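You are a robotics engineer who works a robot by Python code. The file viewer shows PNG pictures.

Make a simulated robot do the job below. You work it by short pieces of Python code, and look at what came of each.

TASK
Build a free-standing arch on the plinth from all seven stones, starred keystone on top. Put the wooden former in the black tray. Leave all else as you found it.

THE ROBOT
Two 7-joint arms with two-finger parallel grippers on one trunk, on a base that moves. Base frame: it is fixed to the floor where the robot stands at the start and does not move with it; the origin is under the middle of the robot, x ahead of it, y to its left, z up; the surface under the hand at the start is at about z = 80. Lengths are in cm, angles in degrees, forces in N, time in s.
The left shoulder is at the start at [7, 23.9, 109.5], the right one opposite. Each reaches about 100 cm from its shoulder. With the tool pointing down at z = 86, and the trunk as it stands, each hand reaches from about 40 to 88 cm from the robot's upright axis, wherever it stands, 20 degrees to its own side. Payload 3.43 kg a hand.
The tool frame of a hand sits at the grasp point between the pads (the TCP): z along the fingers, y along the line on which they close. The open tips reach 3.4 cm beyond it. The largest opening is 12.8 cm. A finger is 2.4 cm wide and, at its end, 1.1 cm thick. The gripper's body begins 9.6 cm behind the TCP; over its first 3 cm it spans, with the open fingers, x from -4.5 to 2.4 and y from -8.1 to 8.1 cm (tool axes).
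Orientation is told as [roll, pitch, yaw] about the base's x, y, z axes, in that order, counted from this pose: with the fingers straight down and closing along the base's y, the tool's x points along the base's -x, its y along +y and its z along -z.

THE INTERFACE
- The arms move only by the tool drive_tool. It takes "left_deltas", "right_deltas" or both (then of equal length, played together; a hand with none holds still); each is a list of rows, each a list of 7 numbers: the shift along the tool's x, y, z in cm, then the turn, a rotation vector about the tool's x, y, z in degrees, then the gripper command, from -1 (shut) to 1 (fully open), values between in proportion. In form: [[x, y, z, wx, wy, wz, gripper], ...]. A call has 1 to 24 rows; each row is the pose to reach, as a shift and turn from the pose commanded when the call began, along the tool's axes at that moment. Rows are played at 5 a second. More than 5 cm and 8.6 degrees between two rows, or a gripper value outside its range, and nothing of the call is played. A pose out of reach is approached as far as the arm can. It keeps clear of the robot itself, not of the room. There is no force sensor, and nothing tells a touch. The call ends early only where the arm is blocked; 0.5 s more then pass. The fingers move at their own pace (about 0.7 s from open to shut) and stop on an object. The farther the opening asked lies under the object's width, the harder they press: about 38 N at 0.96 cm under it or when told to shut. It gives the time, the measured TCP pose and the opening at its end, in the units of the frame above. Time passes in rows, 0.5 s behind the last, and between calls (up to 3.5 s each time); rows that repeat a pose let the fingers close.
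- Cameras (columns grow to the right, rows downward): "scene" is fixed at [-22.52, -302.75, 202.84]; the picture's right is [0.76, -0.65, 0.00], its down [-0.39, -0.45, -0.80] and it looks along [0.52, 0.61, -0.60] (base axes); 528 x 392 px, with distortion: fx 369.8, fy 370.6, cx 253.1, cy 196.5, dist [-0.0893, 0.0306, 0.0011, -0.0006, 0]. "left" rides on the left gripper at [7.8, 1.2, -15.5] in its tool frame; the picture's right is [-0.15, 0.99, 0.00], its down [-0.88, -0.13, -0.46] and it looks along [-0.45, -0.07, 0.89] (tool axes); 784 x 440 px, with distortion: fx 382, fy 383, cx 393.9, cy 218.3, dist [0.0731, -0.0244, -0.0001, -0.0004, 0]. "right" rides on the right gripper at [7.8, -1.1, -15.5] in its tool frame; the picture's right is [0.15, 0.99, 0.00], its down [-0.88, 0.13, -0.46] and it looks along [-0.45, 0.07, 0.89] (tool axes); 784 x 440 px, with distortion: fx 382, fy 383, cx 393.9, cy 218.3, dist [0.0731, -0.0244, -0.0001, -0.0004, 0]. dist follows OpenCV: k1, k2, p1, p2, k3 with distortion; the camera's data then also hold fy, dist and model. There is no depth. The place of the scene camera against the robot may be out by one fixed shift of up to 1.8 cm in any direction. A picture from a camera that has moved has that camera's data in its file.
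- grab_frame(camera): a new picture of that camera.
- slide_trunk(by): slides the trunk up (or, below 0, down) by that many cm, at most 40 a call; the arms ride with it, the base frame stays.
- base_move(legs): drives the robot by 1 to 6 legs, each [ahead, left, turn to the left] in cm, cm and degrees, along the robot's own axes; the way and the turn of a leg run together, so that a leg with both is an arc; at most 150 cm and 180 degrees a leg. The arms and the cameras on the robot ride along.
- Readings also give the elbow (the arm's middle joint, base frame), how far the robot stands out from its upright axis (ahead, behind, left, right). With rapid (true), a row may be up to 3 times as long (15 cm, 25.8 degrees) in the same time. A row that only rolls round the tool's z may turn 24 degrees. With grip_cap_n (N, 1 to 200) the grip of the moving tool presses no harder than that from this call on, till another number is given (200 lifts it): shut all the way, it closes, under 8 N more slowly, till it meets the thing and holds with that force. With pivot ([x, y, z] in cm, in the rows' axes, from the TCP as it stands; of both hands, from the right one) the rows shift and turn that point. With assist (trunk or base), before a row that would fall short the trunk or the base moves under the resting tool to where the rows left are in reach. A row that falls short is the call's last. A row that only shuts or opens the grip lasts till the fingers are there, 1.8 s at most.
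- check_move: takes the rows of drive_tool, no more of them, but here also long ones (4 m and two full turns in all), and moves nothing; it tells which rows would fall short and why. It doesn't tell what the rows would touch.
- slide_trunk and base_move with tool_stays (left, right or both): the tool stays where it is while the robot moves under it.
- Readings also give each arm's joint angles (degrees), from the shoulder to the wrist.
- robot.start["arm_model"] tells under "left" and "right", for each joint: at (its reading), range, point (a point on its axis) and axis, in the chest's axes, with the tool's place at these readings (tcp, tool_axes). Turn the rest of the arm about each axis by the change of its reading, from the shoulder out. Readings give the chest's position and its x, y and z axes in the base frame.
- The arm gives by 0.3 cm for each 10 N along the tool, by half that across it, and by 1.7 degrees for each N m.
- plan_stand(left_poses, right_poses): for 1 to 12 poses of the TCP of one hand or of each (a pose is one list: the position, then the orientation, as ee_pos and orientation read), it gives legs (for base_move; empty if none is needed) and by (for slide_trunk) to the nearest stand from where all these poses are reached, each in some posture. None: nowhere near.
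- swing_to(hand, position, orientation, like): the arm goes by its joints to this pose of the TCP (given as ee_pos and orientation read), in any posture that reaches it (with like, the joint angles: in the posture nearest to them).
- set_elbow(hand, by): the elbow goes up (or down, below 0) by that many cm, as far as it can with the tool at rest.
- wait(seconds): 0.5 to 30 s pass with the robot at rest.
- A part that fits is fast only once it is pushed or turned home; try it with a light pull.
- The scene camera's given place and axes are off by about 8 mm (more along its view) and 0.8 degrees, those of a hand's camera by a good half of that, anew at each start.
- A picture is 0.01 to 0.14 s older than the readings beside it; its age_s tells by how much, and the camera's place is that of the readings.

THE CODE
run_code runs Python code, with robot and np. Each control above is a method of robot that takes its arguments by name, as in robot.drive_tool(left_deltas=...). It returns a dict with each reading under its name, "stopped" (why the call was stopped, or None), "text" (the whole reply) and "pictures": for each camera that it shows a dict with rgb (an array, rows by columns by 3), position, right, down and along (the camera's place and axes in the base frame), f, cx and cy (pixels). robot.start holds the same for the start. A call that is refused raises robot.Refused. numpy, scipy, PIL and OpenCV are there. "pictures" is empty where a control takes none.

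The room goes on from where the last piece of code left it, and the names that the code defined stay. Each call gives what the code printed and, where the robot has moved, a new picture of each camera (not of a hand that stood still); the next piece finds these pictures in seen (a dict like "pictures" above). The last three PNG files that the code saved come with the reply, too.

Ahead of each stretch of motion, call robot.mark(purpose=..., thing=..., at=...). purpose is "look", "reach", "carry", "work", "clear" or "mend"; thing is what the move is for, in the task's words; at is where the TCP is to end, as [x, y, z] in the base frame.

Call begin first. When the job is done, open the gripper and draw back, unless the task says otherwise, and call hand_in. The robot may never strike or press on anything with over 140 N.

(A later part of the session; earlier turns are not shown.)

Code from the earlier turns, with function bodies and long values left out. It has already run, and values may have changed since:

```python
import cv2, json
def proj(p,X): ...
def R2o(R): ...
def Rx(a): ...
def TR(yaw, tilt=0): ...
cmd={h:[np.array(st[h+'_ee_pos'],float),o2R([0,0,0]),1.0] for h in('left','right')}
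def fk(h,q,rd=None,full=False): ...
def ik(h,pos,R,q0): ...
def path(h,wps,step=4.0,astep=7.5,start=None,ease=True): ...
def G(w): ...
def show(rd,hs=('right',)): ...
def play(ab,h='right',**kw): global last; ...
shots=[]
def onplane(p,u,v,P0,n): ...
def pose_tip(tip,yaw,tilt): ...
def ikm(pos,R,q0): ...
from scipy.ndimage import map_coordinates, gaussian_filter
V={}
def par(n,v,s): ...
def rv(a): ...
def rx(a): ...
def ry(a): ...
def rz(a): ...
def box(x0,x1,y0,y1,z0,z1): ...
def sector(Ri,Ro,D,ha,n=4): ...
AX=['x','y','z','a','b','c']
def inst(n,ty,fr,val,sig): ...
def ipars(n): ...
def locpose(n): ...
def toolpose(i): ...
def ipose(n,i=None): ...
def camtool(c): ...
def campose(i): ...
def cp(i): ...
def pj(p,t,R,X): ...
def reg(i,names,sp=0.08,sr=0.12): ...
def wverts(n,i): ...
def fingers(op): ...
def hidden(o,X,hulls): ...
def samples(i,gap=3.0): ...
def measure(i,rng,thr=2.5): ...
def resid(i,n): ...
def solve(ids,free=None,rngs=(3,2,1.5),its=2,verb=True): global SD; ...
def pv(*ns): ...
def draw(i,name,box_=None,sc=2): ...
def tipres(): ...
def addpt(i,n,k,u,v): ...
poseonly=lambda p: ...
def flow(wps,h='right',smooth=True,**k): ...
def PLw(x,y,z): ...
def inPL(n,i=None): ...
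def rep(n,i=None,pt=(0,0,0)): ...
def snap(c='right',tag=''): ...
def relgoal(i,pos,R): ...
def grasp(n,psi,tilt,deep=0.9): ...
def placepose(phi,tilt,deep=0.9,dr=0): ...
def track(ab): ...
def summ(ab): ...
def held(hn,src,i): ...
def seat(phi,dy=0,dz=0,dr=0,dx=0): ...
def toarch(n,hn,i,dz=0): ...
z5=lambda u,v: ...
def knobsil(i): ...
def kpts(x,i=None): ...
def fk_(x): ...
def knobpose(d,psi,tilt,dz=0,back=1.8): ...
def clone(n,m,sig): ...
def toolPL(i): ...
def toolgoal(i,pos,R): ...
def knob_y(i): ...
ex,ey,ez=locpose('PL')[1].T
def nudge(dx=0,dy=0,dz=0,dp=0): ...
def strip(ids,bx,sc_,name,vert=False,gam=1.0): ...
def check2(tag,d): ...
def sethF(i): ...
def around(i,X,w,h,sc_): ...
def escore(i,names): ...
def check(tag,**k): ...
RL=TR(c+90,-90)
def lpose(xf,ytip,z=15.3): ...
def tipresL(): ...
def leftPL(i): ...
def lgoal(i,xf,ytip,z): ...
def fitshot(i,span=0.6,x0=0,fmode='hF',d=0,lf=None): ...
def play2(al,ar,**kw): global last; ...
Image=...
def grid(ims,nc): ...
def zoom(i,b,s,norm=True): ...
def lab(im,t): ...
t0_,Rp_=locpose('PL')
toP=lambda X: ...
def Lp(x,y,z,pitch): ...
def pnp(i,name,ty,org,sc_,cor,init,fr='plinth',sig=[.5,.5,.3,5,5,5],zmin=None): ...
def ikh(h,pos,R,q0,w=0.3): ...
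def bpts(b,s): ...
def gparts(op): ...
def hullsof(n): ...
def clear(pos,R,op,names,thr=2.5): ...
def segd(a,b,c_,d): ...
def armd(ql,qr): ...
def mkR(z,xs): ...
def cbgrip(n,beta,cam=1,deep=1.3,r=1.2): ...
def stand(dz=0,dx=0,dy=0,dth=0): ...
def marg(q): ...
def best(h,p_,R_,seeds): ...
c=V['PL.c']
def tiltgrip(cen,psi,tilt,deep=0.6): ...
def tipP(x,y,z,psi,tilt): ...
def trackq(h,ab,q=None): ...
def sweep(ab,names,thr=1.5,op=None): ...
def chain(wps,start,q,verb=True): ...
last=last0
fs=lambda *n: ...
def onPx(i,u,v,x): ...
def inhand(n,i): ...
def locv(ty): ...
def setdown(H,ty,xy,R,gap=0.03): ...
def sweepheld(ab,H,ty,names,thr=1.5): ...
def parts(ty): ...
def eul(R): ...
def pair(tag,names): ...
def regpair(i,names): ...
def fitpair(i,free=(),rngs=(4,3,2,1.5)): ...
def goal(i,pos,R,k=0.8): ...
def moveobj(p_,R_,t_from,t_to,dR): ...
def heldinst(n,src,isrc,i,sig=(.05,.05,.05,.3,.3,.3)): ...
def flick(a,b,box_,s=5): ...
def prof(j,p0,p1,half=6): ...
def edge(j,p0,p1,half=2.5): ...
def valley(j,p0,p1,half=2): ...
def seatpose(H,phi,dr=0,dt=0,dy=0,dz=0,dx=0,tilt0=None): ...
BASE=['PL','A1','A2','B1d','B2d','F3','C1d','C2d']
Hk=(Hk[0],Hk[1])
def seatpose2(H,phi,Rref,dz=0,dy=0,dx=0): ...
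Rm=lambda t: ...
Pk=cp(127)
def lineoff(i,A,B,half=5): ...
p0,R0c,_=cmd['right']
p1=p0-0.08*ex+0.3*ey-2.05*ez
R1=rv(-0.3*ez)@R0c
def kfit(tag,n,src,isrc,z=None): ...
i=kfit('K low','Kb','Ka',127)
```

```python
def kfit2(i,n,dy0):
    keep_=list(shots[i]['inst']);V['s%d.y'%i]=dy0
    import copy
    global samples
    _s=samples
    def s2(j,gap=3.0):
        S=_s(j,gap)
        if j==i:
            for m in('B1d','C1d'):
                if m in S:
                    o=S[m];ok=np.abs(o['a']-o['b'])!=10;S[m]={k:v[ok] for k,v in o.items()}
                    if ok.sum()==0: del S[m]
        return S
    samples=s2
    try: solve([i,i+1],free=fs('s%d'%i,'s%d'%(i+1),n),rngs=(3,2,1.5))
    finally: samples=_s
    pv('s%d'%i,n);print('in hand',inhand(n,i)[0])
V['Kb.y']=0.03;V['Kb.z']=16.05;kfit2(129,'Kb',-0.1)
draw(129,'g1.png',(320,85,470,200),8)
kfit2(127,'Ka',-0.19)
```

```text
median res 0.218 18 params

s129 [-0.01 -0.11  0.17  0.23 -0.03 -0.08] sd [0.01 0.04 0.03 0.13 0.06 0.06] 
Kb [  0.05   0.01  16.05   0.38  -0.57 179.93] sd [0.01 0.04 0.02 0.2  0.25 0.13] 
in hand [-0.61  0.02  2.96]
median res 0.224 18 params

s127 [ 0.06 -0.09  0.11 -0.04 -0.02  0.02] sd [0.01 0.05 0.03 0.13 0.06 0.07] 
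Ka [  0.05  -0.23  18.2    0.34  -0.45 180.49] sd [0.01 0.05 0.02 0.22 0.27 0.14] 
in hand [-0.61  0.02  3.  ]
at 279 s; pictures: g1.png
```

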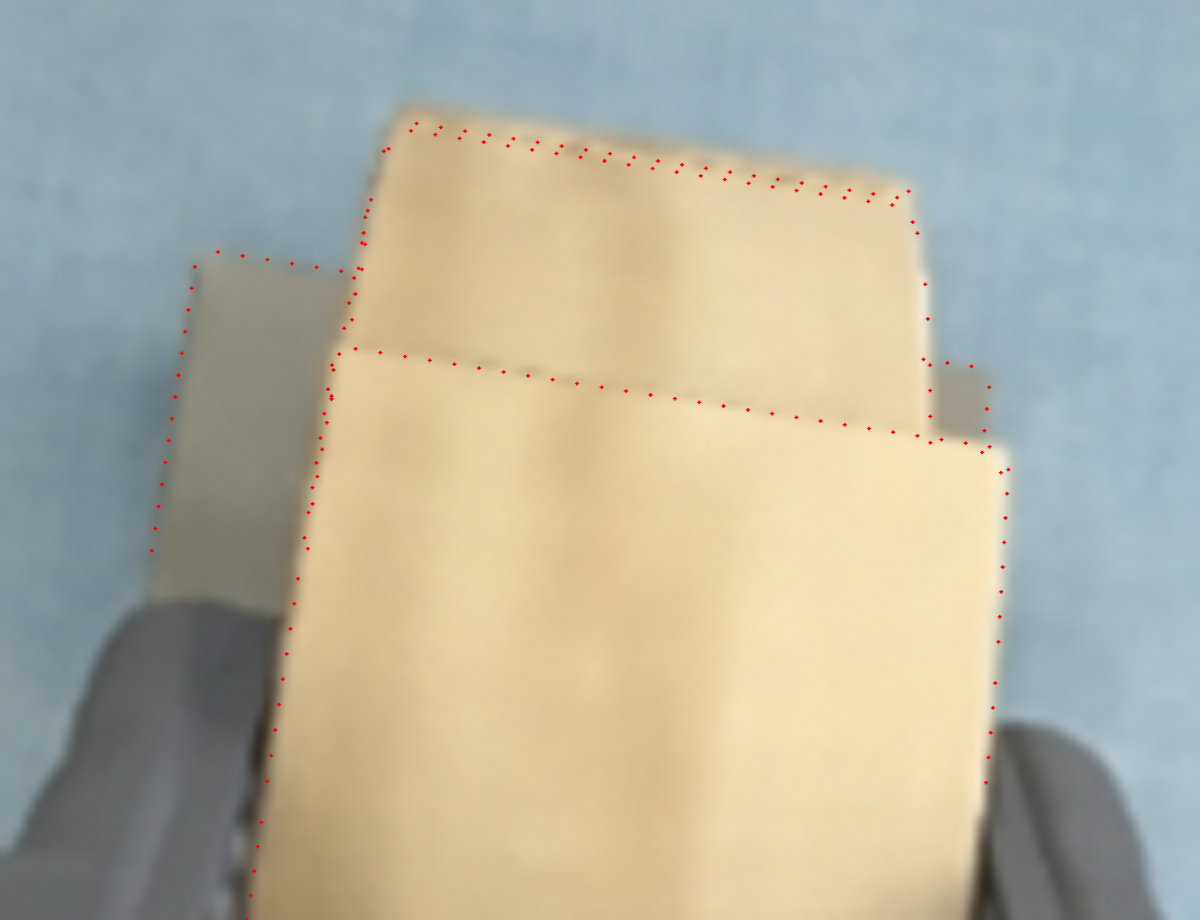

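```python
p0,R0c,_=cmd['right'];p1=p0-0.1*ex-0.02*ey-0.5*ez
play(flow([(p1,R0c,-1,0.17)])+[(p1,R0c,-1)])
def kfit3(tag,n,src,isrc):
    i=kfit(tag,n,src,isrc);th,Rh=inhand(src,isrc);V['s%d.y'%i]=V['s%d.y'%isrc];tp,tR=toolpose(i)
    for k_,a_ in zip('xyz',toP(tp+tR@th)): V[n+'.'+k_]=a_
    kfit2(i,n,V['s%d.y'%isrc]);return i
def reg_flick(a,b,box_,refbox,s=5):
    A=shots[a]['p']['rgb'].astype(np.float32);B=shots[b]['p']['rgb'].astype(np.float32);m=np.zeros(A.shape[:2],np.uint8);m[refbox[1]:refbox[3],refbox[0]:refbox[2]]=1
    _,Wm=cv2.findTransformECC(B.mean(2),A.mean(2),np.eye(2,3,dtype=np.float32),cv2.MOTION_TRANSLATION,(3,100,1e-6),m,3);print('shift',Wm[:,2])
    A=cv2.warpAffine(A,Wm,(784,440),flags=cv2.INTER_CUBIC+cv2.WARP_INVERSE_MAP);A=A[box_[1]:box_[3],box_[0]:box_[2]];B=B[box_[1]:box_[3],box_[0]:box_[2]];B=B*A.mean()/B.mean()
    d=np.clip(128+4*gaussian_filter(B-A,(.5,.5,0)),0,255).astype(np.uint8);return cv2.resize(np.hstack([B.clip(0,255).astype(np.uint8),d]),None,fx=s,fy=s,interpolation=cv2.INTER_CUBIC)
i=kfit3('K lower','Kc','Kb',129)
Image.fromarray(reg_flick(130,i+1,(295,25,405,245),(310,232,420,270),5)).save('g3.png')
```

```text
right pos [ 41.54 -57.83 100.68] ori [-0.8, 36.3, -100.7] open 4.17 | err [ 0.05 -0.26 -0.11] [ 0.06  0.04 -0.22] q [-34.2, 101.1, 28.2, 106.9, -49.2, 64.5, -68.0] elb [6.54, -80.38, 124.71]
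t 280.2 stopped None chest [-7.57, -15.28, 118.26] [-8.01, -15.29, 0.1]
shot 131 K lower
shot 132 K lower
median res 0.237 18 params

s131 [ 0.07 -0.17 -0.06  0.34 -0.16 -0.04] sd [0.01 0.02 0.03 0.13 0.06 0.06] 
Kc [ -0.05  -0.17  15.54   0.34  -0.68 180.  ] sd [0.01 0.02 0.02 0.21 0.24 0.13] 
in hand [-0.61  0.02  2.97]
median res 0.213 18 params

s131 [ 0.09 -0.06 -0.02  0.19 -0.13 -0.03] sd [0.01 0.04 0.03 0.13 0.06 0.06] 
Kc [ -0.05  -0.07  15.57   0.34  -0.69 180.01] sd [0.01 0.04 0.02 0.21 0.25 0.13] 
in hand [-0.61  0.02  2.98]
shift [0.   0.05]
at 280 s; pictures: scene, right, g3.png
```

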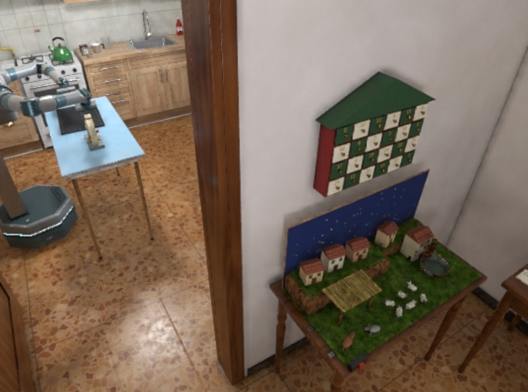

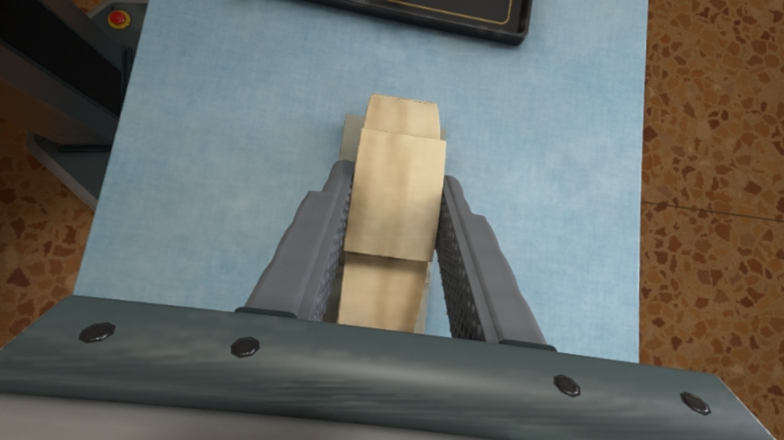

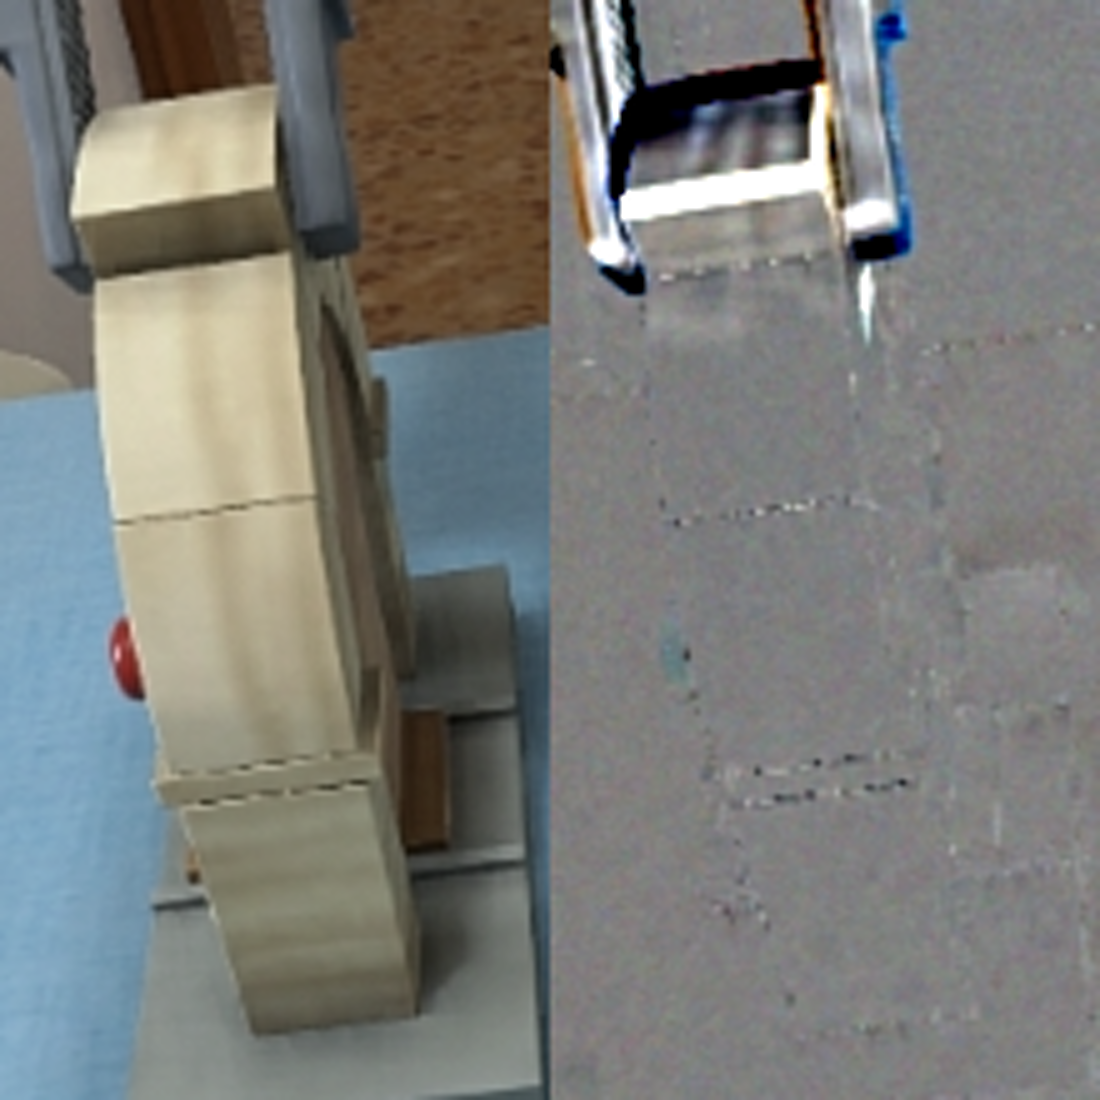

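```python
p0,R0c,_=cmd['right'];p1=p0+0.07*ey-0.17*ez
play([(p1+0.08*ez,R0c,-1),(p1,R0c,-1),(p1,R0c,-1)])
i=kfit3('K lowest','Kd','Kc',131)
Image.fromarray(reg_flick(132,i+1,(295,25,405,245),(310,232,420,270),5)).save('g3.png')
```

```text
right pos [ 41.44 -57.72 100.52] ori [-0.8, 36.2, -100.7] open 4.17 | err [-0.06 -0.22 -0.1 ] [-0.04  0.06 -0.22] q [-34.3, 101.1, 28.1, 107.1, -49.3, 64.3, -68.0] elb [6.54, -80.38, 124.71]
t 281.3 stopped None chest [-7.57, -15.29, 118.26] [-8.01, -15.3, -0.0]
shot 133 K lowest
shot 134 K lowest
median res 0.246 18 params

s133 [-0.06 -0.17 -0.02  0.38 -0.1  -0.01] sd [0.01 0.02 0.03 0.12 0.06 0.06] 
Kd [ -0.1   -0.11  15.34   0.48  -0.63 180.02] sd [0.01 0.02 0.02 0.21 0.24 0.13] 
in hand [-0.6   0.02  2.95]
median res 0.221 18 params

s133 [-0.04 -0.05  0.02  0.21 -0.05  0.03] sd [0.01 0.04 0.03 0.13 0.06 0.06] 
Kd [ -0.1    0.01  15.36   0.46  -0.64 180.05] sd [0.01 0.04 0.02 0.21 0.24 0.13] 
in hand [-0.6   0.02  2.97]
shift [-0.05 -0.06]
at 281 s; pictures: scene, g3.png
```

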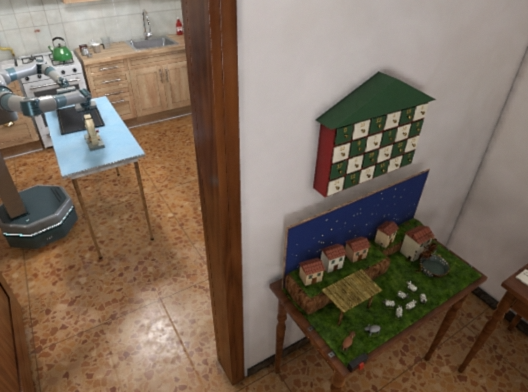

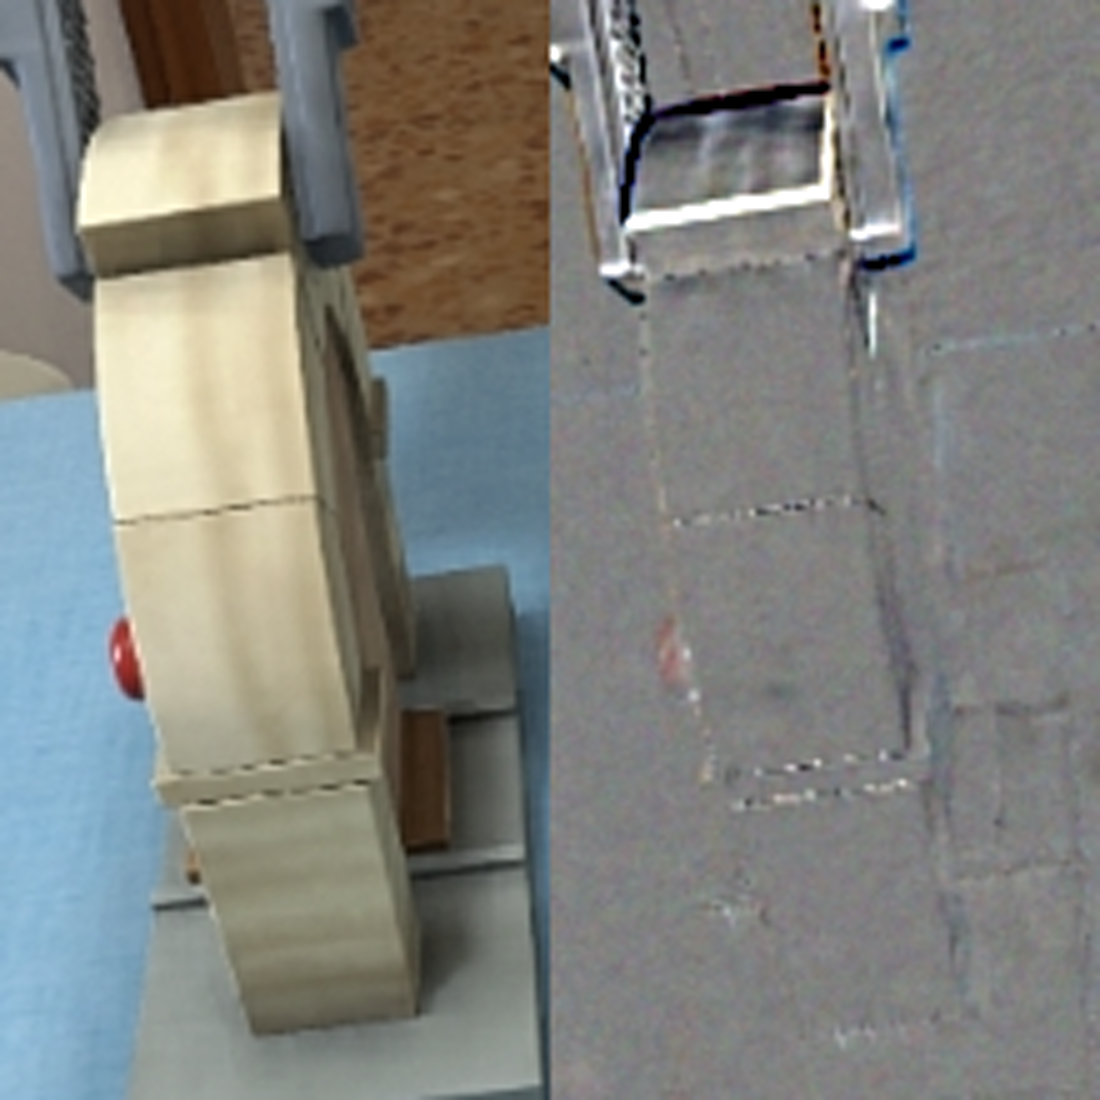

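```python
p0,R0c,_=cmd['right'];p1=p0+0.06*ex-0.12*ez
play([(p1,R0c,-1),(p1,R0c,-1)])
i=kfit3('K touch','Ke','Kd',133)
Image.fromarray(reg_flick(134,i+1,(295,25,405,245),(310,232,420,270),5)).save('g3.png')
Image.fromarray(flick(133,i,(320,85,470,335),3)).save('g2.png')
```

```text
right pos [ 41.37 -57.74 100.34] ori [-0.8, 36.3, -100.7] open 4.17 | err [-0.19 -0.23 -0.16] [ 0.06  0.04 -0.22] q [-34.4, 101.1, 28.0, 107.1, -49.4, 64.1, -68.0] elb [6.76, -80.8, 124.96]
t 281.8 stopped None chest [-7.59, -15.3, 118.26] [-8.01, -15.3, -0.0]
shot 135 K touch
shot 136 K touch
median res 0.233 18 params

s135 [-0.07 -0.15  0.07  0.29  0.04 -0.02] sd [0.01 0.02 0.03 0.11 0.06 0.06] 
Ke [  -0.13   -0.05   15.22    0.43   -0.66 -179.99] sd [0.01 0.02 0.02 0.21 0.25 0.13] 
in hand [-0.61  0.02  2.97]
median res 0.222 18 params

s135 [-0.06 -0.08  0.1   0.17  0.08 -0.02] sd [0.01 0.04 0.03 0.13 0.06 0.06] 
Ke [  -0.14    0.01   15.24    0.42   -0.69 -180.  ] sd [0.01 0.04 0.02 0.21 0.25 0.13] 
in hand [-0.61  0.02  2.98]
shift [ 0.18 -0.1 ]
at 282 s; pictures: scene, g3.png, g2.png
```

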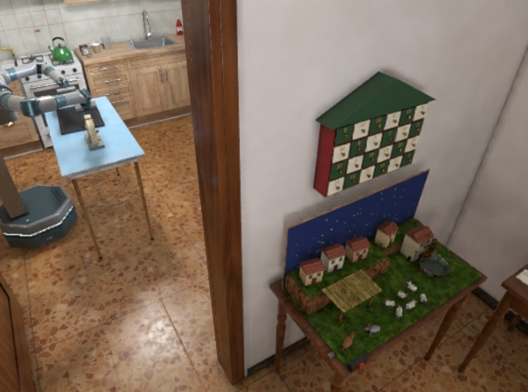

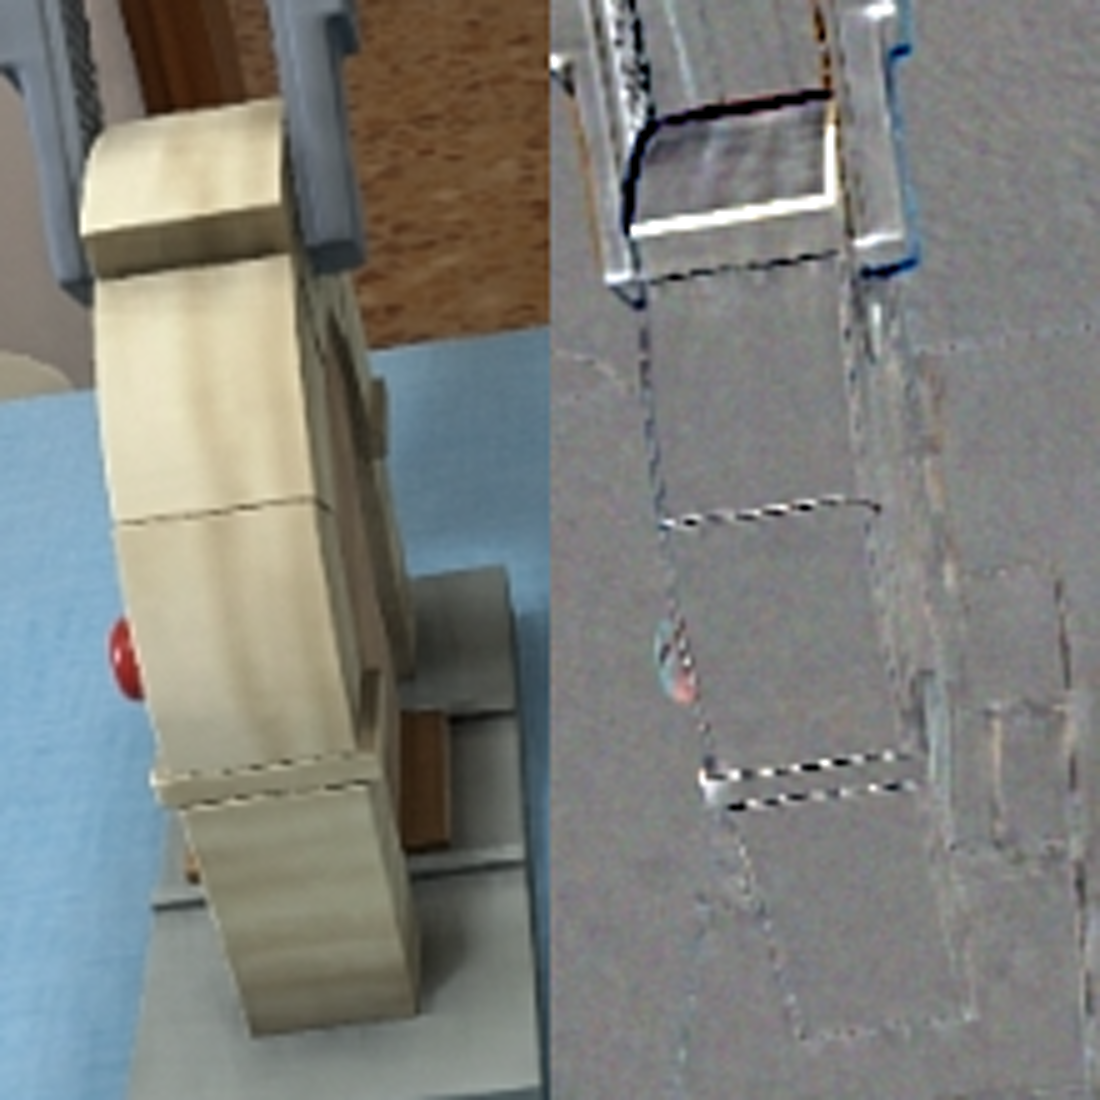

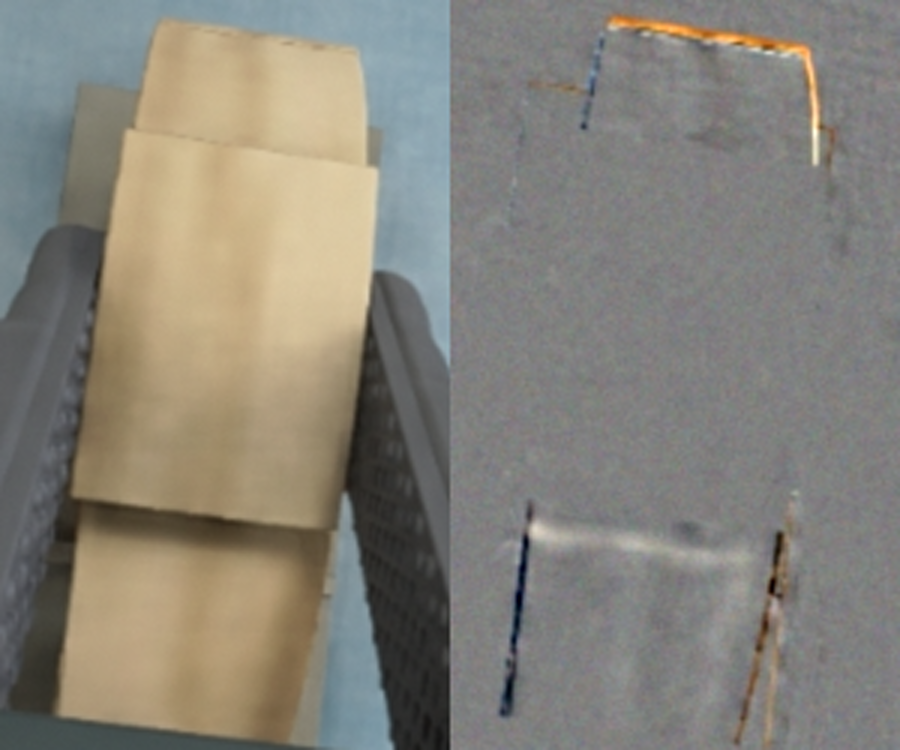

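```python
p0,R0c,_=cmd['right']
ab0=[(p0,R0c,G(4.6)),(p0,R0c,G(5.8))]
inst('KA2','key','plinth',[-0.13,0,15.15,0,0,0],[.08,.08,.15,.6,.4,.5]);ALL7=BASE+['KA2']
sv=list(cmd['right']);cmd['right']=list(ab0[-1])
pU,RU=tipP(1.0,-4.5,25,270,-33)
ab1=flow([(p0-R0c[:,2]*5,R0c,G(6),2.5),(pU,RU,G(5.5),3)])
cmd['right']=sv;sweep(ab1,ALL7,2)
robot.mark(purpose='clear',thing='starred keystone',at=list(map(float,pU)))
play(ab0+ab1)
i=pair('K released',ALL7);fitpair(i,['KA2','C1d','C2d','B1d']);draw(i,'g1.png',(250,120,520,340),4)
Image.fromarray(reg_flick(134,i+1,(295,25,405,245),(310,232,420,270),5)).save('g3.png')
```

```text
clearances {'fing/F3': (1.63, 0), 'fing/C1d': (0.81, 0), 'fing/C2d': (0.98, 1), 'fing/KA2': (0.75, 0)}
right pos [ 41.76 -63.34 110.22] ori [0.1, 33.3, -90.2] open 5.53 | err [-0.23 -0.27 -0.  ] [ 0.3  -0.08 -0.25] q [-29.4, 105.6, 33.0, 93.7, -43.8, 84.6, -79.1] elb [7.84, -80.09, 128.52]
t 285.2 stopped None chest [-7.59, -15.27, 118.22] [-8.01, -15.29, 0.1]
shot 137 K released
shot 138 K released
median res 0.214 36 params

s137 [-0.05  0.06 -0.09  0.03 -0.02 -0.02] sd [0.03 0.04 0.04 0.09 0.07 0.06] 
KA2 [-0.16 -0.   15.09 -0.54 -0.04  0.01] sd [0.02 0.03 0.03 0.25 0.3  0.2 ] 
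C1d [ -0.06   4.1   13.72 -35.07   0.    -0.02] sd [0.02 0.02 0.03 0.5  0.26 0.32] 
C2d [ 0.   -4.16 13.74 35.53 -0.06  0.11] sd [0.02 0.03 0.05 0.59 0.27 0.36] 
B1d [ -0.01   6.71  10.2  -71.96  -0.05  -0.05] sd [0.02 0.03 0.02 0.29 0.25 0.37] 
true tool [ 1.19 -6.66 27.65] true-cmd [-0.13 -0.34 -0.2 ] rot [ 0.35 -0.16 -0.21]
shift [ 0.09 -0.01]
at 285 s; pictures: scene, right, g1.png, g3.png
```

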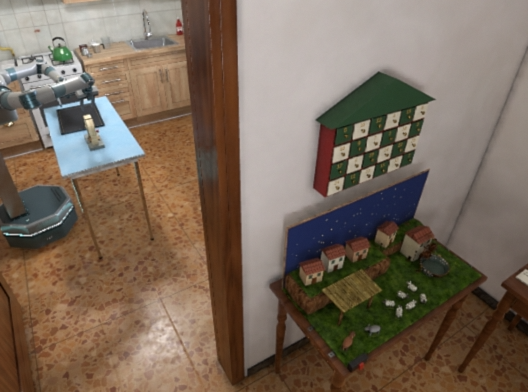

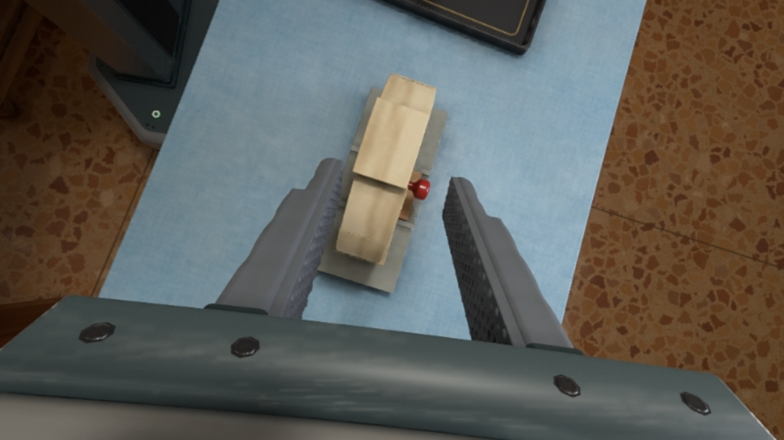

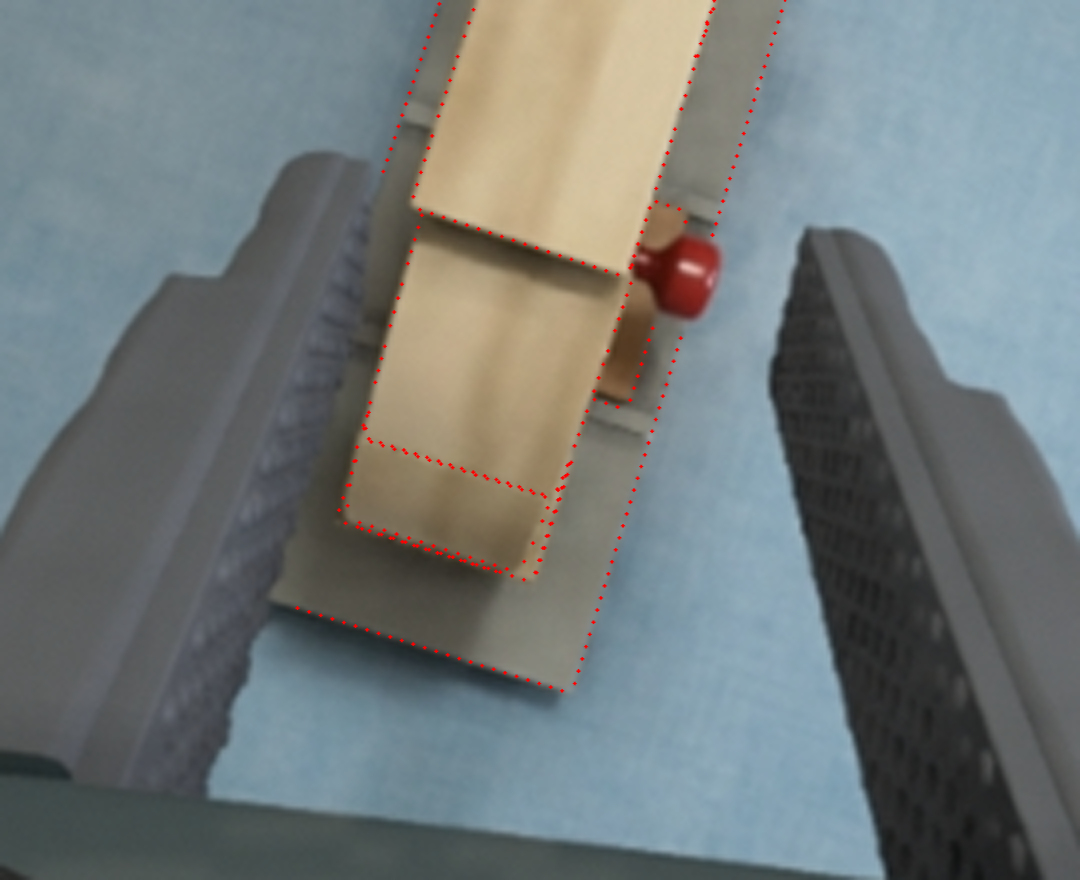

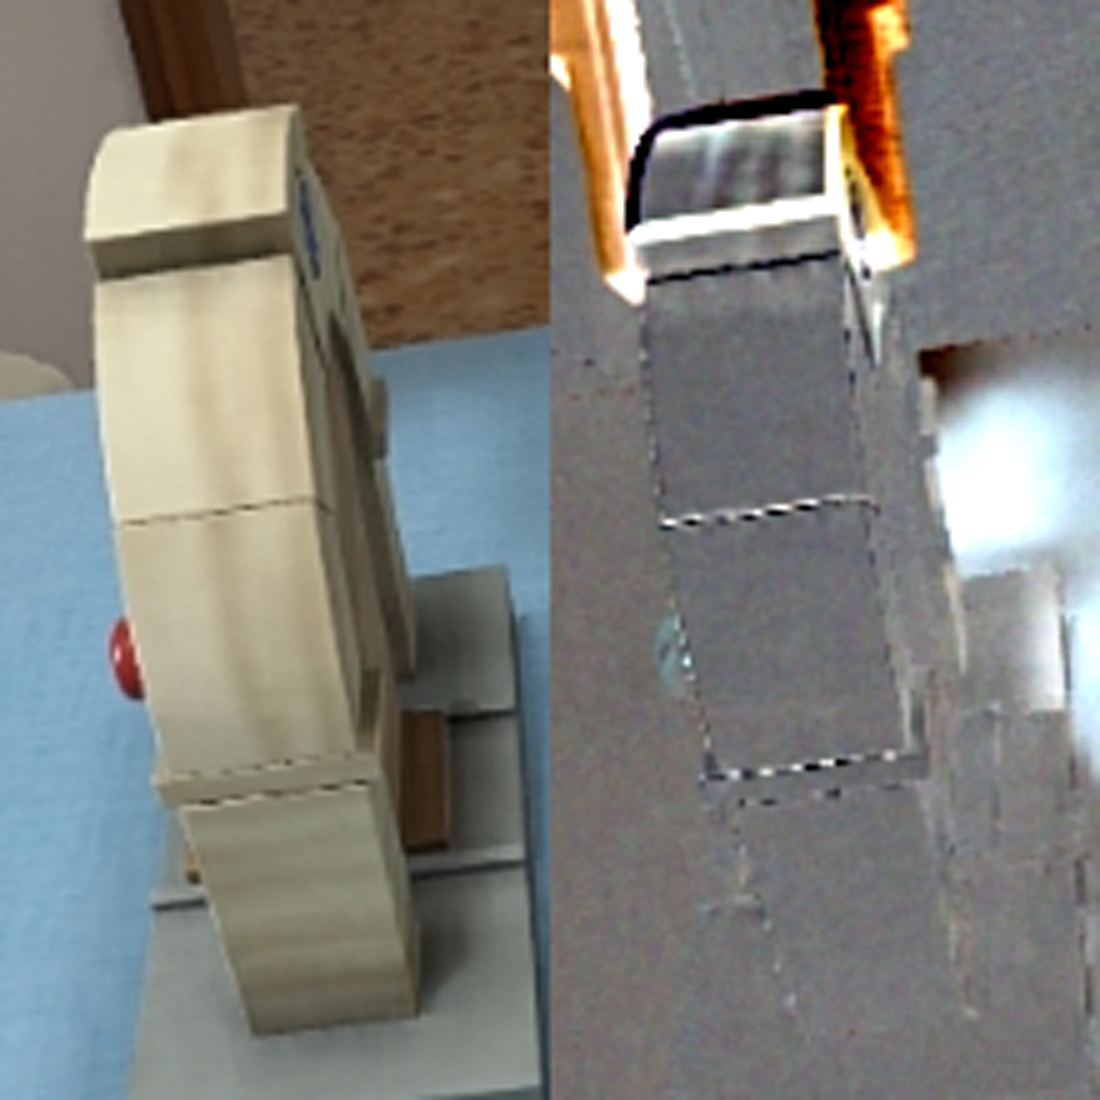

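```python
def kedge(j): return edge(j,(316,73.2),(349,69.6),2.5),edge(j,(318,81),(350,77.5),2.5),edge(j,(325,250.3),(398,243))
print(kedge(138))
q0_=np.array(last['right_joint angles'])
for tl_,x_ in((-15,10),(-20,10),(-10,9)):
  pS_,RS_=tipP(x_,-1,24.5,335,tl_)
  for seed in([100,55,-100,80,-70,105,-140],[80,60,-85,85,-75,95,-120]):
    q1_,e=ik('right',pS_,RS_,seed);print(tl_,q1_.round(0),round(e,2),fk('right',q1_,full=True)[2][3].round(0))
    o=[]
    for t in np.linspace(0,1,9):
        p_,R_,pts=fk('right',q0_+(q1_-q0_)*t,full=True);o.append(np.r_[toP(p_+R_[:,2]*3.4),np.degrees(np.arccos(-R_[2,2]))].round(0).astype(int).tolist())
    print('    ',o)
```

```text
(np.float64(-1.6749067552721593), np.float64(-1.0843058021797385), np.float64(-0.14022871888476615))
-15 [ 109.   53.  -98.   75.  -70.  110. -131.] 0.0 [ 26. -71. 127.]
     [[0, -5, 25, 33], [-1, -11, 23, 35], [-2, -13, 20, 38], [-2, -13, 16, 41], [-1, -10, 14, 42], [2, -6, 13, 40], [5, -2, 14, 35], [7, 0, 18, 25], [10, -1, 24, 15]]
-15 [ 101.   53.  -85.   75.  -75.  115. -129.] 0.0 [ 26. -71. 124.]
     [[0, -5, 25, 33], [-1, -11, 24, 34], [-2, -14, 20, 36], [-2, -14, 17, 39], [-1, -11, 14, 40], [2, -8, 13, 38], [4, -4, 15, 33], [7, -2, 18, 25], [10, -1, 24, 15]]
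-20 [ 108.   51.  -99.   69.  -67.  113. -133.] 0.0 [ 27. -70. 127.]
     [[0, -5, 25, 33], [-1, -11, 23, 35], [-2, -14, 20, 39], [-2, -13, 16, 42], [-1, -10, 13, 44], [2, -6, 12, 43], [5, -2, 13, 38], [7, 0, 18, 30], [10, -1, 24, 20]]
-20 [ 105.   51.  -93.   69.  -69.  115. -132.] 0.0 [ 27. -70. 126.]
     [[0, -5, 25, 33], [-1, -11, 23, 35], [-2, -14, 20, 38], [-2, -14, 16, 42], [-1, -11, 13, 43], [2, -7, 12, 42], [5, -3, 14, 38], [7, -1, 18, 29], [10, -1, 24, 20]]
-10 [ 110.   57.  -97.   83.  -72.  107. -127.] 0.0 [ 24. -73. 127.]
     [[0, -5, 25, 33], [-1, -10, 24, 34], [-2, -13, 20, 36], [-2, -12, 17, 38], [-1, -9, 15, 39], [1, -6, 14, 37], [4, -2, 15, 31], [7, 0, 19, 21], [9, -1, 24, 10]]
-10 [ 100.   56.  -81.   83.  -78.  113. -125.] 0.0 [ 25. -73. 123.]
     [[0, -5, 25, 33], [-1, -10, 24, 33], [-2, -13, 21, 34], [-3, -13, 18, 36], [-1, -11, 15, 36], [1, -8, 15, 34], [4, -4, 16, 29], [6, -2, 19, 20], [9, -1, 24, 10]]
at 285 s; pictures: none, as the robot has not moved
```

```python
last0=dict(last);qL=np.array(last['left_joint angles'])
def clampP(z=15.3,ytip=-4.6,x=-0.06): return PLw(x,ytip+3.4,z),RL
for st_ in((0,0,0),(0,5,0),(0,8,0),(0,5,-4),(-5,6,0),(0,0,0,-12)):
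    last=stand(*st_);print(st_);sh=np.array([st_[1],st_[2],st_[0]])
    if len(st_)==4: start=[*fk('right',q0_),0]
    else: start=[cmd['right'][0]+sh,cmd['right'][1],0]
    chain([('m',tipP(10,-2,21,315,-28)),('pre',tipP(9,0,10,350,-25)),('knob',knobpose(0,c,-25)),('d4',knobpose(4.5,c,-25)),('d8',knobpose(8,c,-25)),('lift',knobpose(8,c,-25,3)),('tray',(np.array([56,-18,89.5]),TR(0,-25)))],start,q0_)
    q=qL
    for p_,R_,_ in path('left',[(*clampP(),0)]): q,e=ik('left',p_,R_,q)
    print('   left clamp',q.round(0),round(e,2),fk('left',q,full=True)[2][3].round(0))
last=last0
```

```text
(0, 0, 0)
  m         n 7 err 0.0 marg 6.0 [ -60.  133.   43.   63.  -40.   98. -131.] [ 27. -69. 132.]
  pre       n 5 err 0.0 marg 0.0 [ -66.  140.   37.   71.  -48.   88. -158.] [ 31. -65. 130.]
  knob      n 3 err 0.0 marg 0.0 [ -66.  135.   34.   84.  -51.   78. -152.] [ 29. -68. 129.]
  d4        n 2 err 0.0 marg 0.0 [ -66.  146.   22.   72.  -37.   75. -165.] [ 33. -62. 130.]
  d8        n 1 err 2.03 marg 0.0 [ -66.  147.   21.   69.  -35.   75. -167.] [ 34. -61. 130.]
  lift      n 1 err 0.83 marg 0.0 [ -66.  147.   24.   65.  -36.   81. -167.] [ 34. -61. 130.]
  tray      n 11 err 18.56 marg 0.0 [ -66.  147.   54.  103.  -54.   59. -127.] [ 34. -60. 132.]
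   left clamp [ 63. -10. -85.  69. -27.  22. -91.] 0.0 [ 36.  -2. 100.]
(0, 5, 0)
  m         n 7 err 0.0 marg 13.0 [ -53.  126.   41.   76.  -42.   95. -126.] [ 27. -72. 132.]
  pre       n 5 err 0.0 marg 2.0 [ -64.  131.   43.   84.  -55.   88. -150.] [ 32. -70. 129.]
  knob      n 3 err 0.0 marg 0.0 [ -66.  127.   40.   95.  -60.   79. -144.] [ 30. -72. 127.]
  d4        n 2 err 0.0 marg 0.0 [ -66.  134.   35.   85.  -53.   78. -152.] [ 33. -69. 128.]
  d8        n 1 err 0.0 marg 0.0 [ -66.  141.   27.   76.  -43.   77. -160.] [ 36. -65. 130.]
  lift      n 1 err 0.0 marg 3.0 [ -63.  141.   27.   77.  -43.   79. -160.] [ 36. -65. 131.]
  tray      n 11 err 16.46 marg 0.0 [ -66.  147.   54.  107.  -54.   58. -123.] [ 39. -60. 132.]
   left clamp [ 62.  -9. -88.  79. -31.  13. -87.] 0.0 [41. -1. 99.]
(0, 8, 0)
  m         n 7 err 0.0 marg 17.0 [ -49.  122.   40.   83.  -44.   94. -123.] [ 27. -74. 132.]
  pre       n 5 err 0.0 marg 5.0 [ -61.  128.   41.   90.  -57.   86. -147.] [ 33. -71. 130.]
  knob      n 3 err 0.0 marg 3.0 [ -63.  124.   39.  101.  -62.   78. -141.] [ 31. -74. 127.]
  d4        n 2 err 0.0 marg 0.0 [ -66.  128.   39.   92.  -58.   80. -147.] [ 34. -71. 127.]
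  d8        n 1 err 0.0 marg 0.0 [ -66.  134.   34.   83.  -52.   78. -153.] [ 36. -68. 129.]
  lift      n 1 err 0.0 marg 3.0 [ -63.  134.   34.   84.  -51.   81. -153.] [ 36. -69. 130.]
  tray      n 11 err 15.34 marg 0.0 [ -66.  147.   54.  110.  -55.   58. -121.] [ 42. -60. 132.]
   left clamp [ 62.  -9. -90.  84. -32.   8. -85.] 0.0 [44. -1. 99.]
(0, 5, -4)
  m         n 7 err 0.0 marg 13.0 [ -53.  128.   42.   81.  -41.   92. -121.] [ 28. -76. 133.]
  pre       n 5 err 0.0 marg 2.0 [ -64.  134.   44.   87.  -54.   86. -145.] [ 33. -72. 130.]
  knob      n 3 err 0.0 marg 0.0 [ -66.  130.   41.   98.  -58.   77. -139.] [ 31. -75. 128.]
  d4        n 2 err 0.0 marg 0.0 [ -66.  136.   36.   88.  -52.   76. -148.] [ 35. -71. 129.]
  d8        n 1 err 0.0 marg 0.0 [ -66.  143.   29.   79.  -43.   75. -156.] [ 37. -68. 130.]
  lift      n 1 err 0.0 marg 3.0 [ -63.  143.   29.   80.  -43.   77. -155.] [ 36. -68. 132.]
  tray      n 11 err 19.05 marg 0.0 [ -66.  147.   55.  109.  -55.   56. -121.] [ 39. -64. 132.]
   left clamp [ 63.  -3. -89.  86. -31.  12. -87.] 0.0 [42. -1. 99.]
(-5, 6, 0)
  m         n 7 err 0.0 marg 15.0 [ -48.  126.   42.   76.  -41.  100. -124.] [ 27. -72. 129.]
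  pre       n 5 err 0.0 marg 7.0 [ -59.  130.   44.   86.  -54.   92. -148.] [ 31. -70. 126.]
  knob      n 3 err 0.0 marg 6.0 [ -60.  125.   41.   98.  -59.   85. -142.] [ 29. -73. 124.]
  d4        n 2 err 0.0 marg 3.0 [ -63.  129.   43.   88.  -57.   86. -147.] [ 32. -71. 124.]
  d8        n 1 err 0.0 marg 0.0 [ -66.  133.   43.   80.  -54.   88. -152.] [ 34. -69. 124.]
  lift      n 1 err 0.0 marg 3.0 [ -63.  133.   43.   80.  -53.   90. -152.] [ 33. -69. 125.]
  tray      n 11 err 14.52 marg 0.0 [ -66.  147.   59.  106.  -53.   65. -121.] [ 40. -60. 127.]
   left clamp [ 69.  -8. -90.  84. -29.   8. -82.] 0.0 [44. -1. 98.]
(0, 0, 0, -12)
  m         n 8 err 2.5 marg 0.0 [ -66.  147.   51.   57.  -39.   97. -132.] [ 24. -68. 132.]
  pre       n 5 err 6.27 marg 0.0 [ -66.  147.   45.   76.  -50.   82. -155.] [ 24. -68. 131.]
  knob      n 3 err 5.6 marg 0.0 [ -66.  147.   38.   85.  -49.   73. -154.] [ 23. -68. 131.]
  d4        n 2 err 7.49 marg 0.0 [ -66.  147.   39.   81.  -49.   73. -156.] [ 23. -68. 131.]
  d8        n 1 err 9.78 marg 0.0 [ -66.  147.   39.   79.  -49.   72. -157.] [ 23. -68. 131.]
  lift      n 1 err 8.79 marg 0.0 [ -66.  147.   42.   77.  -50.   77. -157.] [ 23. -68. 131.]
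  tray      n 11 err 28.05 marg 0.0 [ -66.  147.   59.  110.  -58.   53. -128.] [ 24. -68. 132.]
   left clamp [ 63.   5. -83.  82. -30.  12. -88.] 0.0 [42. -1. 99.]
at 285 s; pictures: none, as the robot has not moved
```

```python
def jpath(qa,qb,n=9):
    o=[]
    for t in np.linspace(0,1,n):
        p_,R_,pts=fk('right',qa+(qb-qa)*t,full=True);o.append(np.r_[toP(p_+R_[:,2]*3.4),np.degrees(np.arccos(-R_[2,2]))].round(0).astype(int).tolist())
    return o
for S in((-9,-5,25,285,-30),(-12,-5,25,290,-28),(-15,-4,25,290,-25)):
    pS_,RS_=tipP(*S);qa=trackq('right',flow([(pS_,RS_,0)]))[-1][0];print(S,qa.round(0),fk('right',qa,full=True)[2][3].round(0))
    for E in((S[0],S[1],25,310,-28),(-3,-3,27,320,-22),(5,-2,28,330,-18)):
        pE,RE=tipP(*E)
        for seed in([70,85,-70,110,-55,85,-100],[100,70,-100,100,-65,100,-120]):
            qb,e=ik('right',pE,RE,seed);print('   ',E,qb.round(0),round(e,2),jpath(qa,qb,7))
```

```text
(-9, -5, 25, 285, -30) [-20.  96.  35. 107. -50.  97. -80.] [  4. -81. 123.]
    (-9, -5, 25, 310, -28) [ 87.  78. -65. 103. -55. 115. -92.] 0.0 [[-9, -5, 25, 30], [-10, -7, 24, 31], [-11, -8, 24, 32], [-11, -7, 23, 33], [-10, -6, 23, 33], [-10, -5, 23, 31], [-9, -5, 25, 28]]
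    (-9, -5, 25, 310, -28) [111.  79. -94. 103. -53. 110. -96.] 0.0 [[-9, -5, 25, 30], [-10, -7, 24, 31], [-11, -7, 23, 33], [-11, -6, 22, 35], [-10, -5, 22, 34], [-9, -5, 23, 32], [-9, -5, 25, 28]]
    (-3, -3, 27, 320, -22) [ 105.   69.  -85.   96.  -60.  115. -103.] 0.0 [[-9, -5, 25, 30], [-10, -7, 24, 32], [-9, -8, 22, 35], [-8, -6, 21, 36], [-6, -4, 21, 34], [-5, -3, 23, 29], [-3, -3, 27, 22]]
    (-3, -3, 27, 320, -22) [ 113.   69.  -95.   96.  -58.  112. -105.] 0.0 [[-9, -5, 25, 30], [-10, -7, 24, 33], [-9, -7, 22, 35], [-8, -5, 21, 37], [-6, -3, 21, 35], [-4, -2, 23, 29], [-3, -3, 27, 22]]
    (5, -2, 28, 330, -18) [ 110.   58.  -94.   81.  -65.  115. -121.] 0.0 [[-9, -5, 25, 30], [-9, -8, 23, 34], [-7, -8, 20, 37], [-4, -6, 18, 39], [-1, -3, 19, 36], [2, -1, 22, 28], [5, -2, 28, 18]]
    (5, -2, 28, 330, -18) [ 112.   58.  -97.   81.  -64.  114. -121.] 0.0 [[-9, -5, 25, 30], [-9, -8, 23, 34], [-7, -8, 20, 38], [-4, -5, 18, 39], [-1, -2, 19, 36], [2, -1, 22, 28], [5, -2, 28, 18]]
(-12, -5, 25, 290, -28) [-18.  93.  36. 112. -52. 102. -79.] [  3. -82. 122.]
    (-12, -5, 25, 310, -28) [ 84.  82. -63. 109. -53. 114. -90.] 0.0 [[-12, -5, 25, 28], [-13, -6, 25, 29], [-13, -6, 24, 30], [-13, -6, 24, 31], [-13, -6, 24, 31], [-12, -5, 24, 30], [-12, -5, 25, 28]]
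    (-12, -5, 25, 310, -28) [111.  82. -93. 109. -52. 110. -93.] 0.0 [[-12, -5, 25, 28], [-13, -6, 24, 29], [-13, -6, 24, 31], [-13, -6, 23, 32], [-13, -5, 23, 32], [-12, -5, 24, 30], [-12, -5, 25, 28]]
    (-3, -3, 27, 320, -22) [ 105.   69.  -85.   96.  -60.  115. -103.] 0.0 [[-12, -5, 25, 28], [-12, -7, 24, 31], [-11, -7, 22, 33], [-9, -5, 21, 34], [-7, -4, 22, 33], [-5, -3, 24, 28], [-3, -3, 27, 22]]
    (-3, -3, 27, 320, -22) [ 113.   69.  -95.   96.  -58.  112. -105.] 0.0 [[-12, -5, 25, 28], [-12, -6, 24, 31], [-11, -6, 22, 34], [-9, -4, 21, 35], [-7, -3, 22, 33], [-5, -2, 24, 29], [-3, -3, 27, 22]]
    (5, -2, 28, 330, -18) [ 110.   58.  -94.   81.  -65.  115. -121.] 0.0 [[-12, -5, 25, 28], [-11, -7, 23, 32], [-8, -7, 20, 36], [-5, -5, 19, 37], [-2, -2, 19, 35], [2, -1, 22, 27], [5, -2, 28, 18]]
    (5, -2, 28, 330, -18) [ 112.   58.  -97.   81.  -64.  114. -121.] 0.0 [[-12, -5, 25, 28], [-11, -7, 23, 33], [-8, -7, 20, 37], [-5, -4, 19, 38], [-2, -1, 19, 35], [2, 0, 22, 28], [5, -2, 28, 18]]
(-15, -4, 25, 290, -25) [-15.  90.  39. 119. -53. 104. -71.] [  2. -82. 119.]
    (-15, -4, 25, 310, -28) [ 83.  84. -61. 115. -51. 112. -87.] 0.0 [[-15, -4, 25, 25], [-15, -4, 25, 26], [-15, -4, 24, 27], [-15, -4, 24, 28], [-15, -4, 24, 28], [-15, -4, 25, 28], [-15, -4, 25, 28]]
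    (-15, -4, 25, 310, -28) [112.  85. -92. 115. -50. 109. -90.] 0.0 [[-15, -4, 25, 25], [-15, -4, 25, 26], [-15, -4, 24, 28], [-15, -4, 24, 28], [-15, -3, 24, 29], [-15, -4, 24, 29], [-15, -4, 25, 28]]
    (-3, -3, 27, 320, -22) [ 105.   69.  -85.   96.  -60.  115. -103.] 0.0 [[-15, -4, 25, 25], [-14, -5, 24, 28], [-12, -5, 23, 31], [-10, -4, 22, 32], [-7, -2, 22, 31], [-5, -2, 24, 27], [-3, -3, 27, 22]]
    (-3, -3, 27, 320, -22) [ 113.   69.  -95.   96.  -58.  112. -105.] 0.0 [[-15, -4, 25, 25], [-14, -5, 24, 29], [-12, -4, 22, 32], [-10, -3, 22, 33], [-7, -1, 22, 32], [-5, -1, 24, 28], [-3, -3, 27, 22]]
    (5, -2, 28, 330, -18) [ 110.   58.  -94.   81.  -65.  115. -121.] 0.0 [[-15, -4, 25, 25], [-13, -5, 23, 30], [-10, -5, 21, 34], [-6, -3, 20, 36], [-2, -1, 20, 33], [2, 0, 23, 26], [5, -2, 28, 18]]
    (5, -2, 28, 330, -18) [ 112.   58.  -97.   81.  -64.  114. -121.] 0.0 [[-15, -4, 25, 25], [-13, -5, 23, 31], [-10, -4, 21, 35], [-6, -2, 20, 36], [-2, 0, 20, 33], [2, 0, 23, 27], [5, -2, 28, 18]]
at 285 s; pictures: none, as the robot has not moved
```

```python
pS_,RS_=tipP(-10,-5,26,287,-29);pE,RE=tipP(-3,-3,28,320,-20)
robot.mark(purpose='reach',thing='wooden former (by its knob)',at=list(map(float,knobpose(0,c,-25)[0])))
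play(flow([(pS_,RS_,G(5),3.5)]))
qa=np.array(last['right_joint angles']);qb,e=ik('right',pE,RE,[114,69,-97,96,-58,111,-105]);jp=jpath(qa,qb,11);print(qb.round(0),e,jp)
if min(x[2] for x in jp)>=21:
    try:
        last=robot.swing_to(hand='right',position=list(map(float,pE)),orientation=list(map(float,R2o(RE))),like=list(map(float,qb)))
        cmd['right']=[pE,RE,cmd['right'][2]];show(last);print(last['text'][:300])
    except robot.Refused as e_: print('refused',e_)
snap('left','after swing');print(kedge(138),kedge(len(shots)-1))
```

```text
right pos [ 31.72 -61.55 111.37] ori [0.2, 28.9, -73.2] open 4.95 | err [ 0.17 -0.19  0.02] [-0.04 -0.2  -0.3 ] q [-16.3, 95.9, 33.4, 108.4, -50.0, 99.6, -78.6] elb [3.03, -81.57, 123.17]
t 286.8 stopped None chest [-7.61, -15.27, 118.22] [-8.01, -15.29, 0.1]
[ 115.   69.  -96.   97.  -58.  112. -104.] 1.8017006260703917e-05 [[-10, -5, 26, 29], [-10, -6, 25, 30], [-10, -7, 24, 32], [-10, -7, 23, 34], [-9, -6, 22, 35], [-8, -5, 22, 35], [-7, -4, 22, 34], [-6, -3, 23, 32], [-5, -2, 24, 29], [-4, -2, 26, 25], [-3, -3, 28, 20]]
right pos [ 39.15 -59.8  113.62] ori [0.3, 20.1, -39.9] open 4.95 | err [-0.06 -0.01  0.05] [ 0.28 -0.1  -0.  ] q [118.3, 69.0, -99.2, 97.6, -57.5, 111.5, -104.2] elb [15.29, -78.18, 125.96]
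t 293.7 stopped None chest [-7.62, -15.39, 117.95] [-8.01, -15.29, -0.0]
time: 293.7
left_ee_pos: [40.34, -27.1, 102.37]
left_orientation: [0.0, 74.7, 80.0]
left_opening: 12.8
left_joint angles: [88.0, 30.9, -102.2, 114.3, -24.1, 15.5, -76.9]
left_elbow: [37.3, 28.06, 115.97]
right_ee_pos: [39.15, -59.8, 113.62]
right_orientation: [0.3, 20.1, -39.9]
right_opening: 4.95
r
shot 139 after swing
(np.float64(-1.6749067552721593), np.float64(-1.0843058021797385), np.float64(-0.14022871888476615)) (np.float64(-1.5430022064868694), np.float64(-0.9605206188361453), np.float64(-0.05667329410540087))
at 294 s; pictures: scene, right
```

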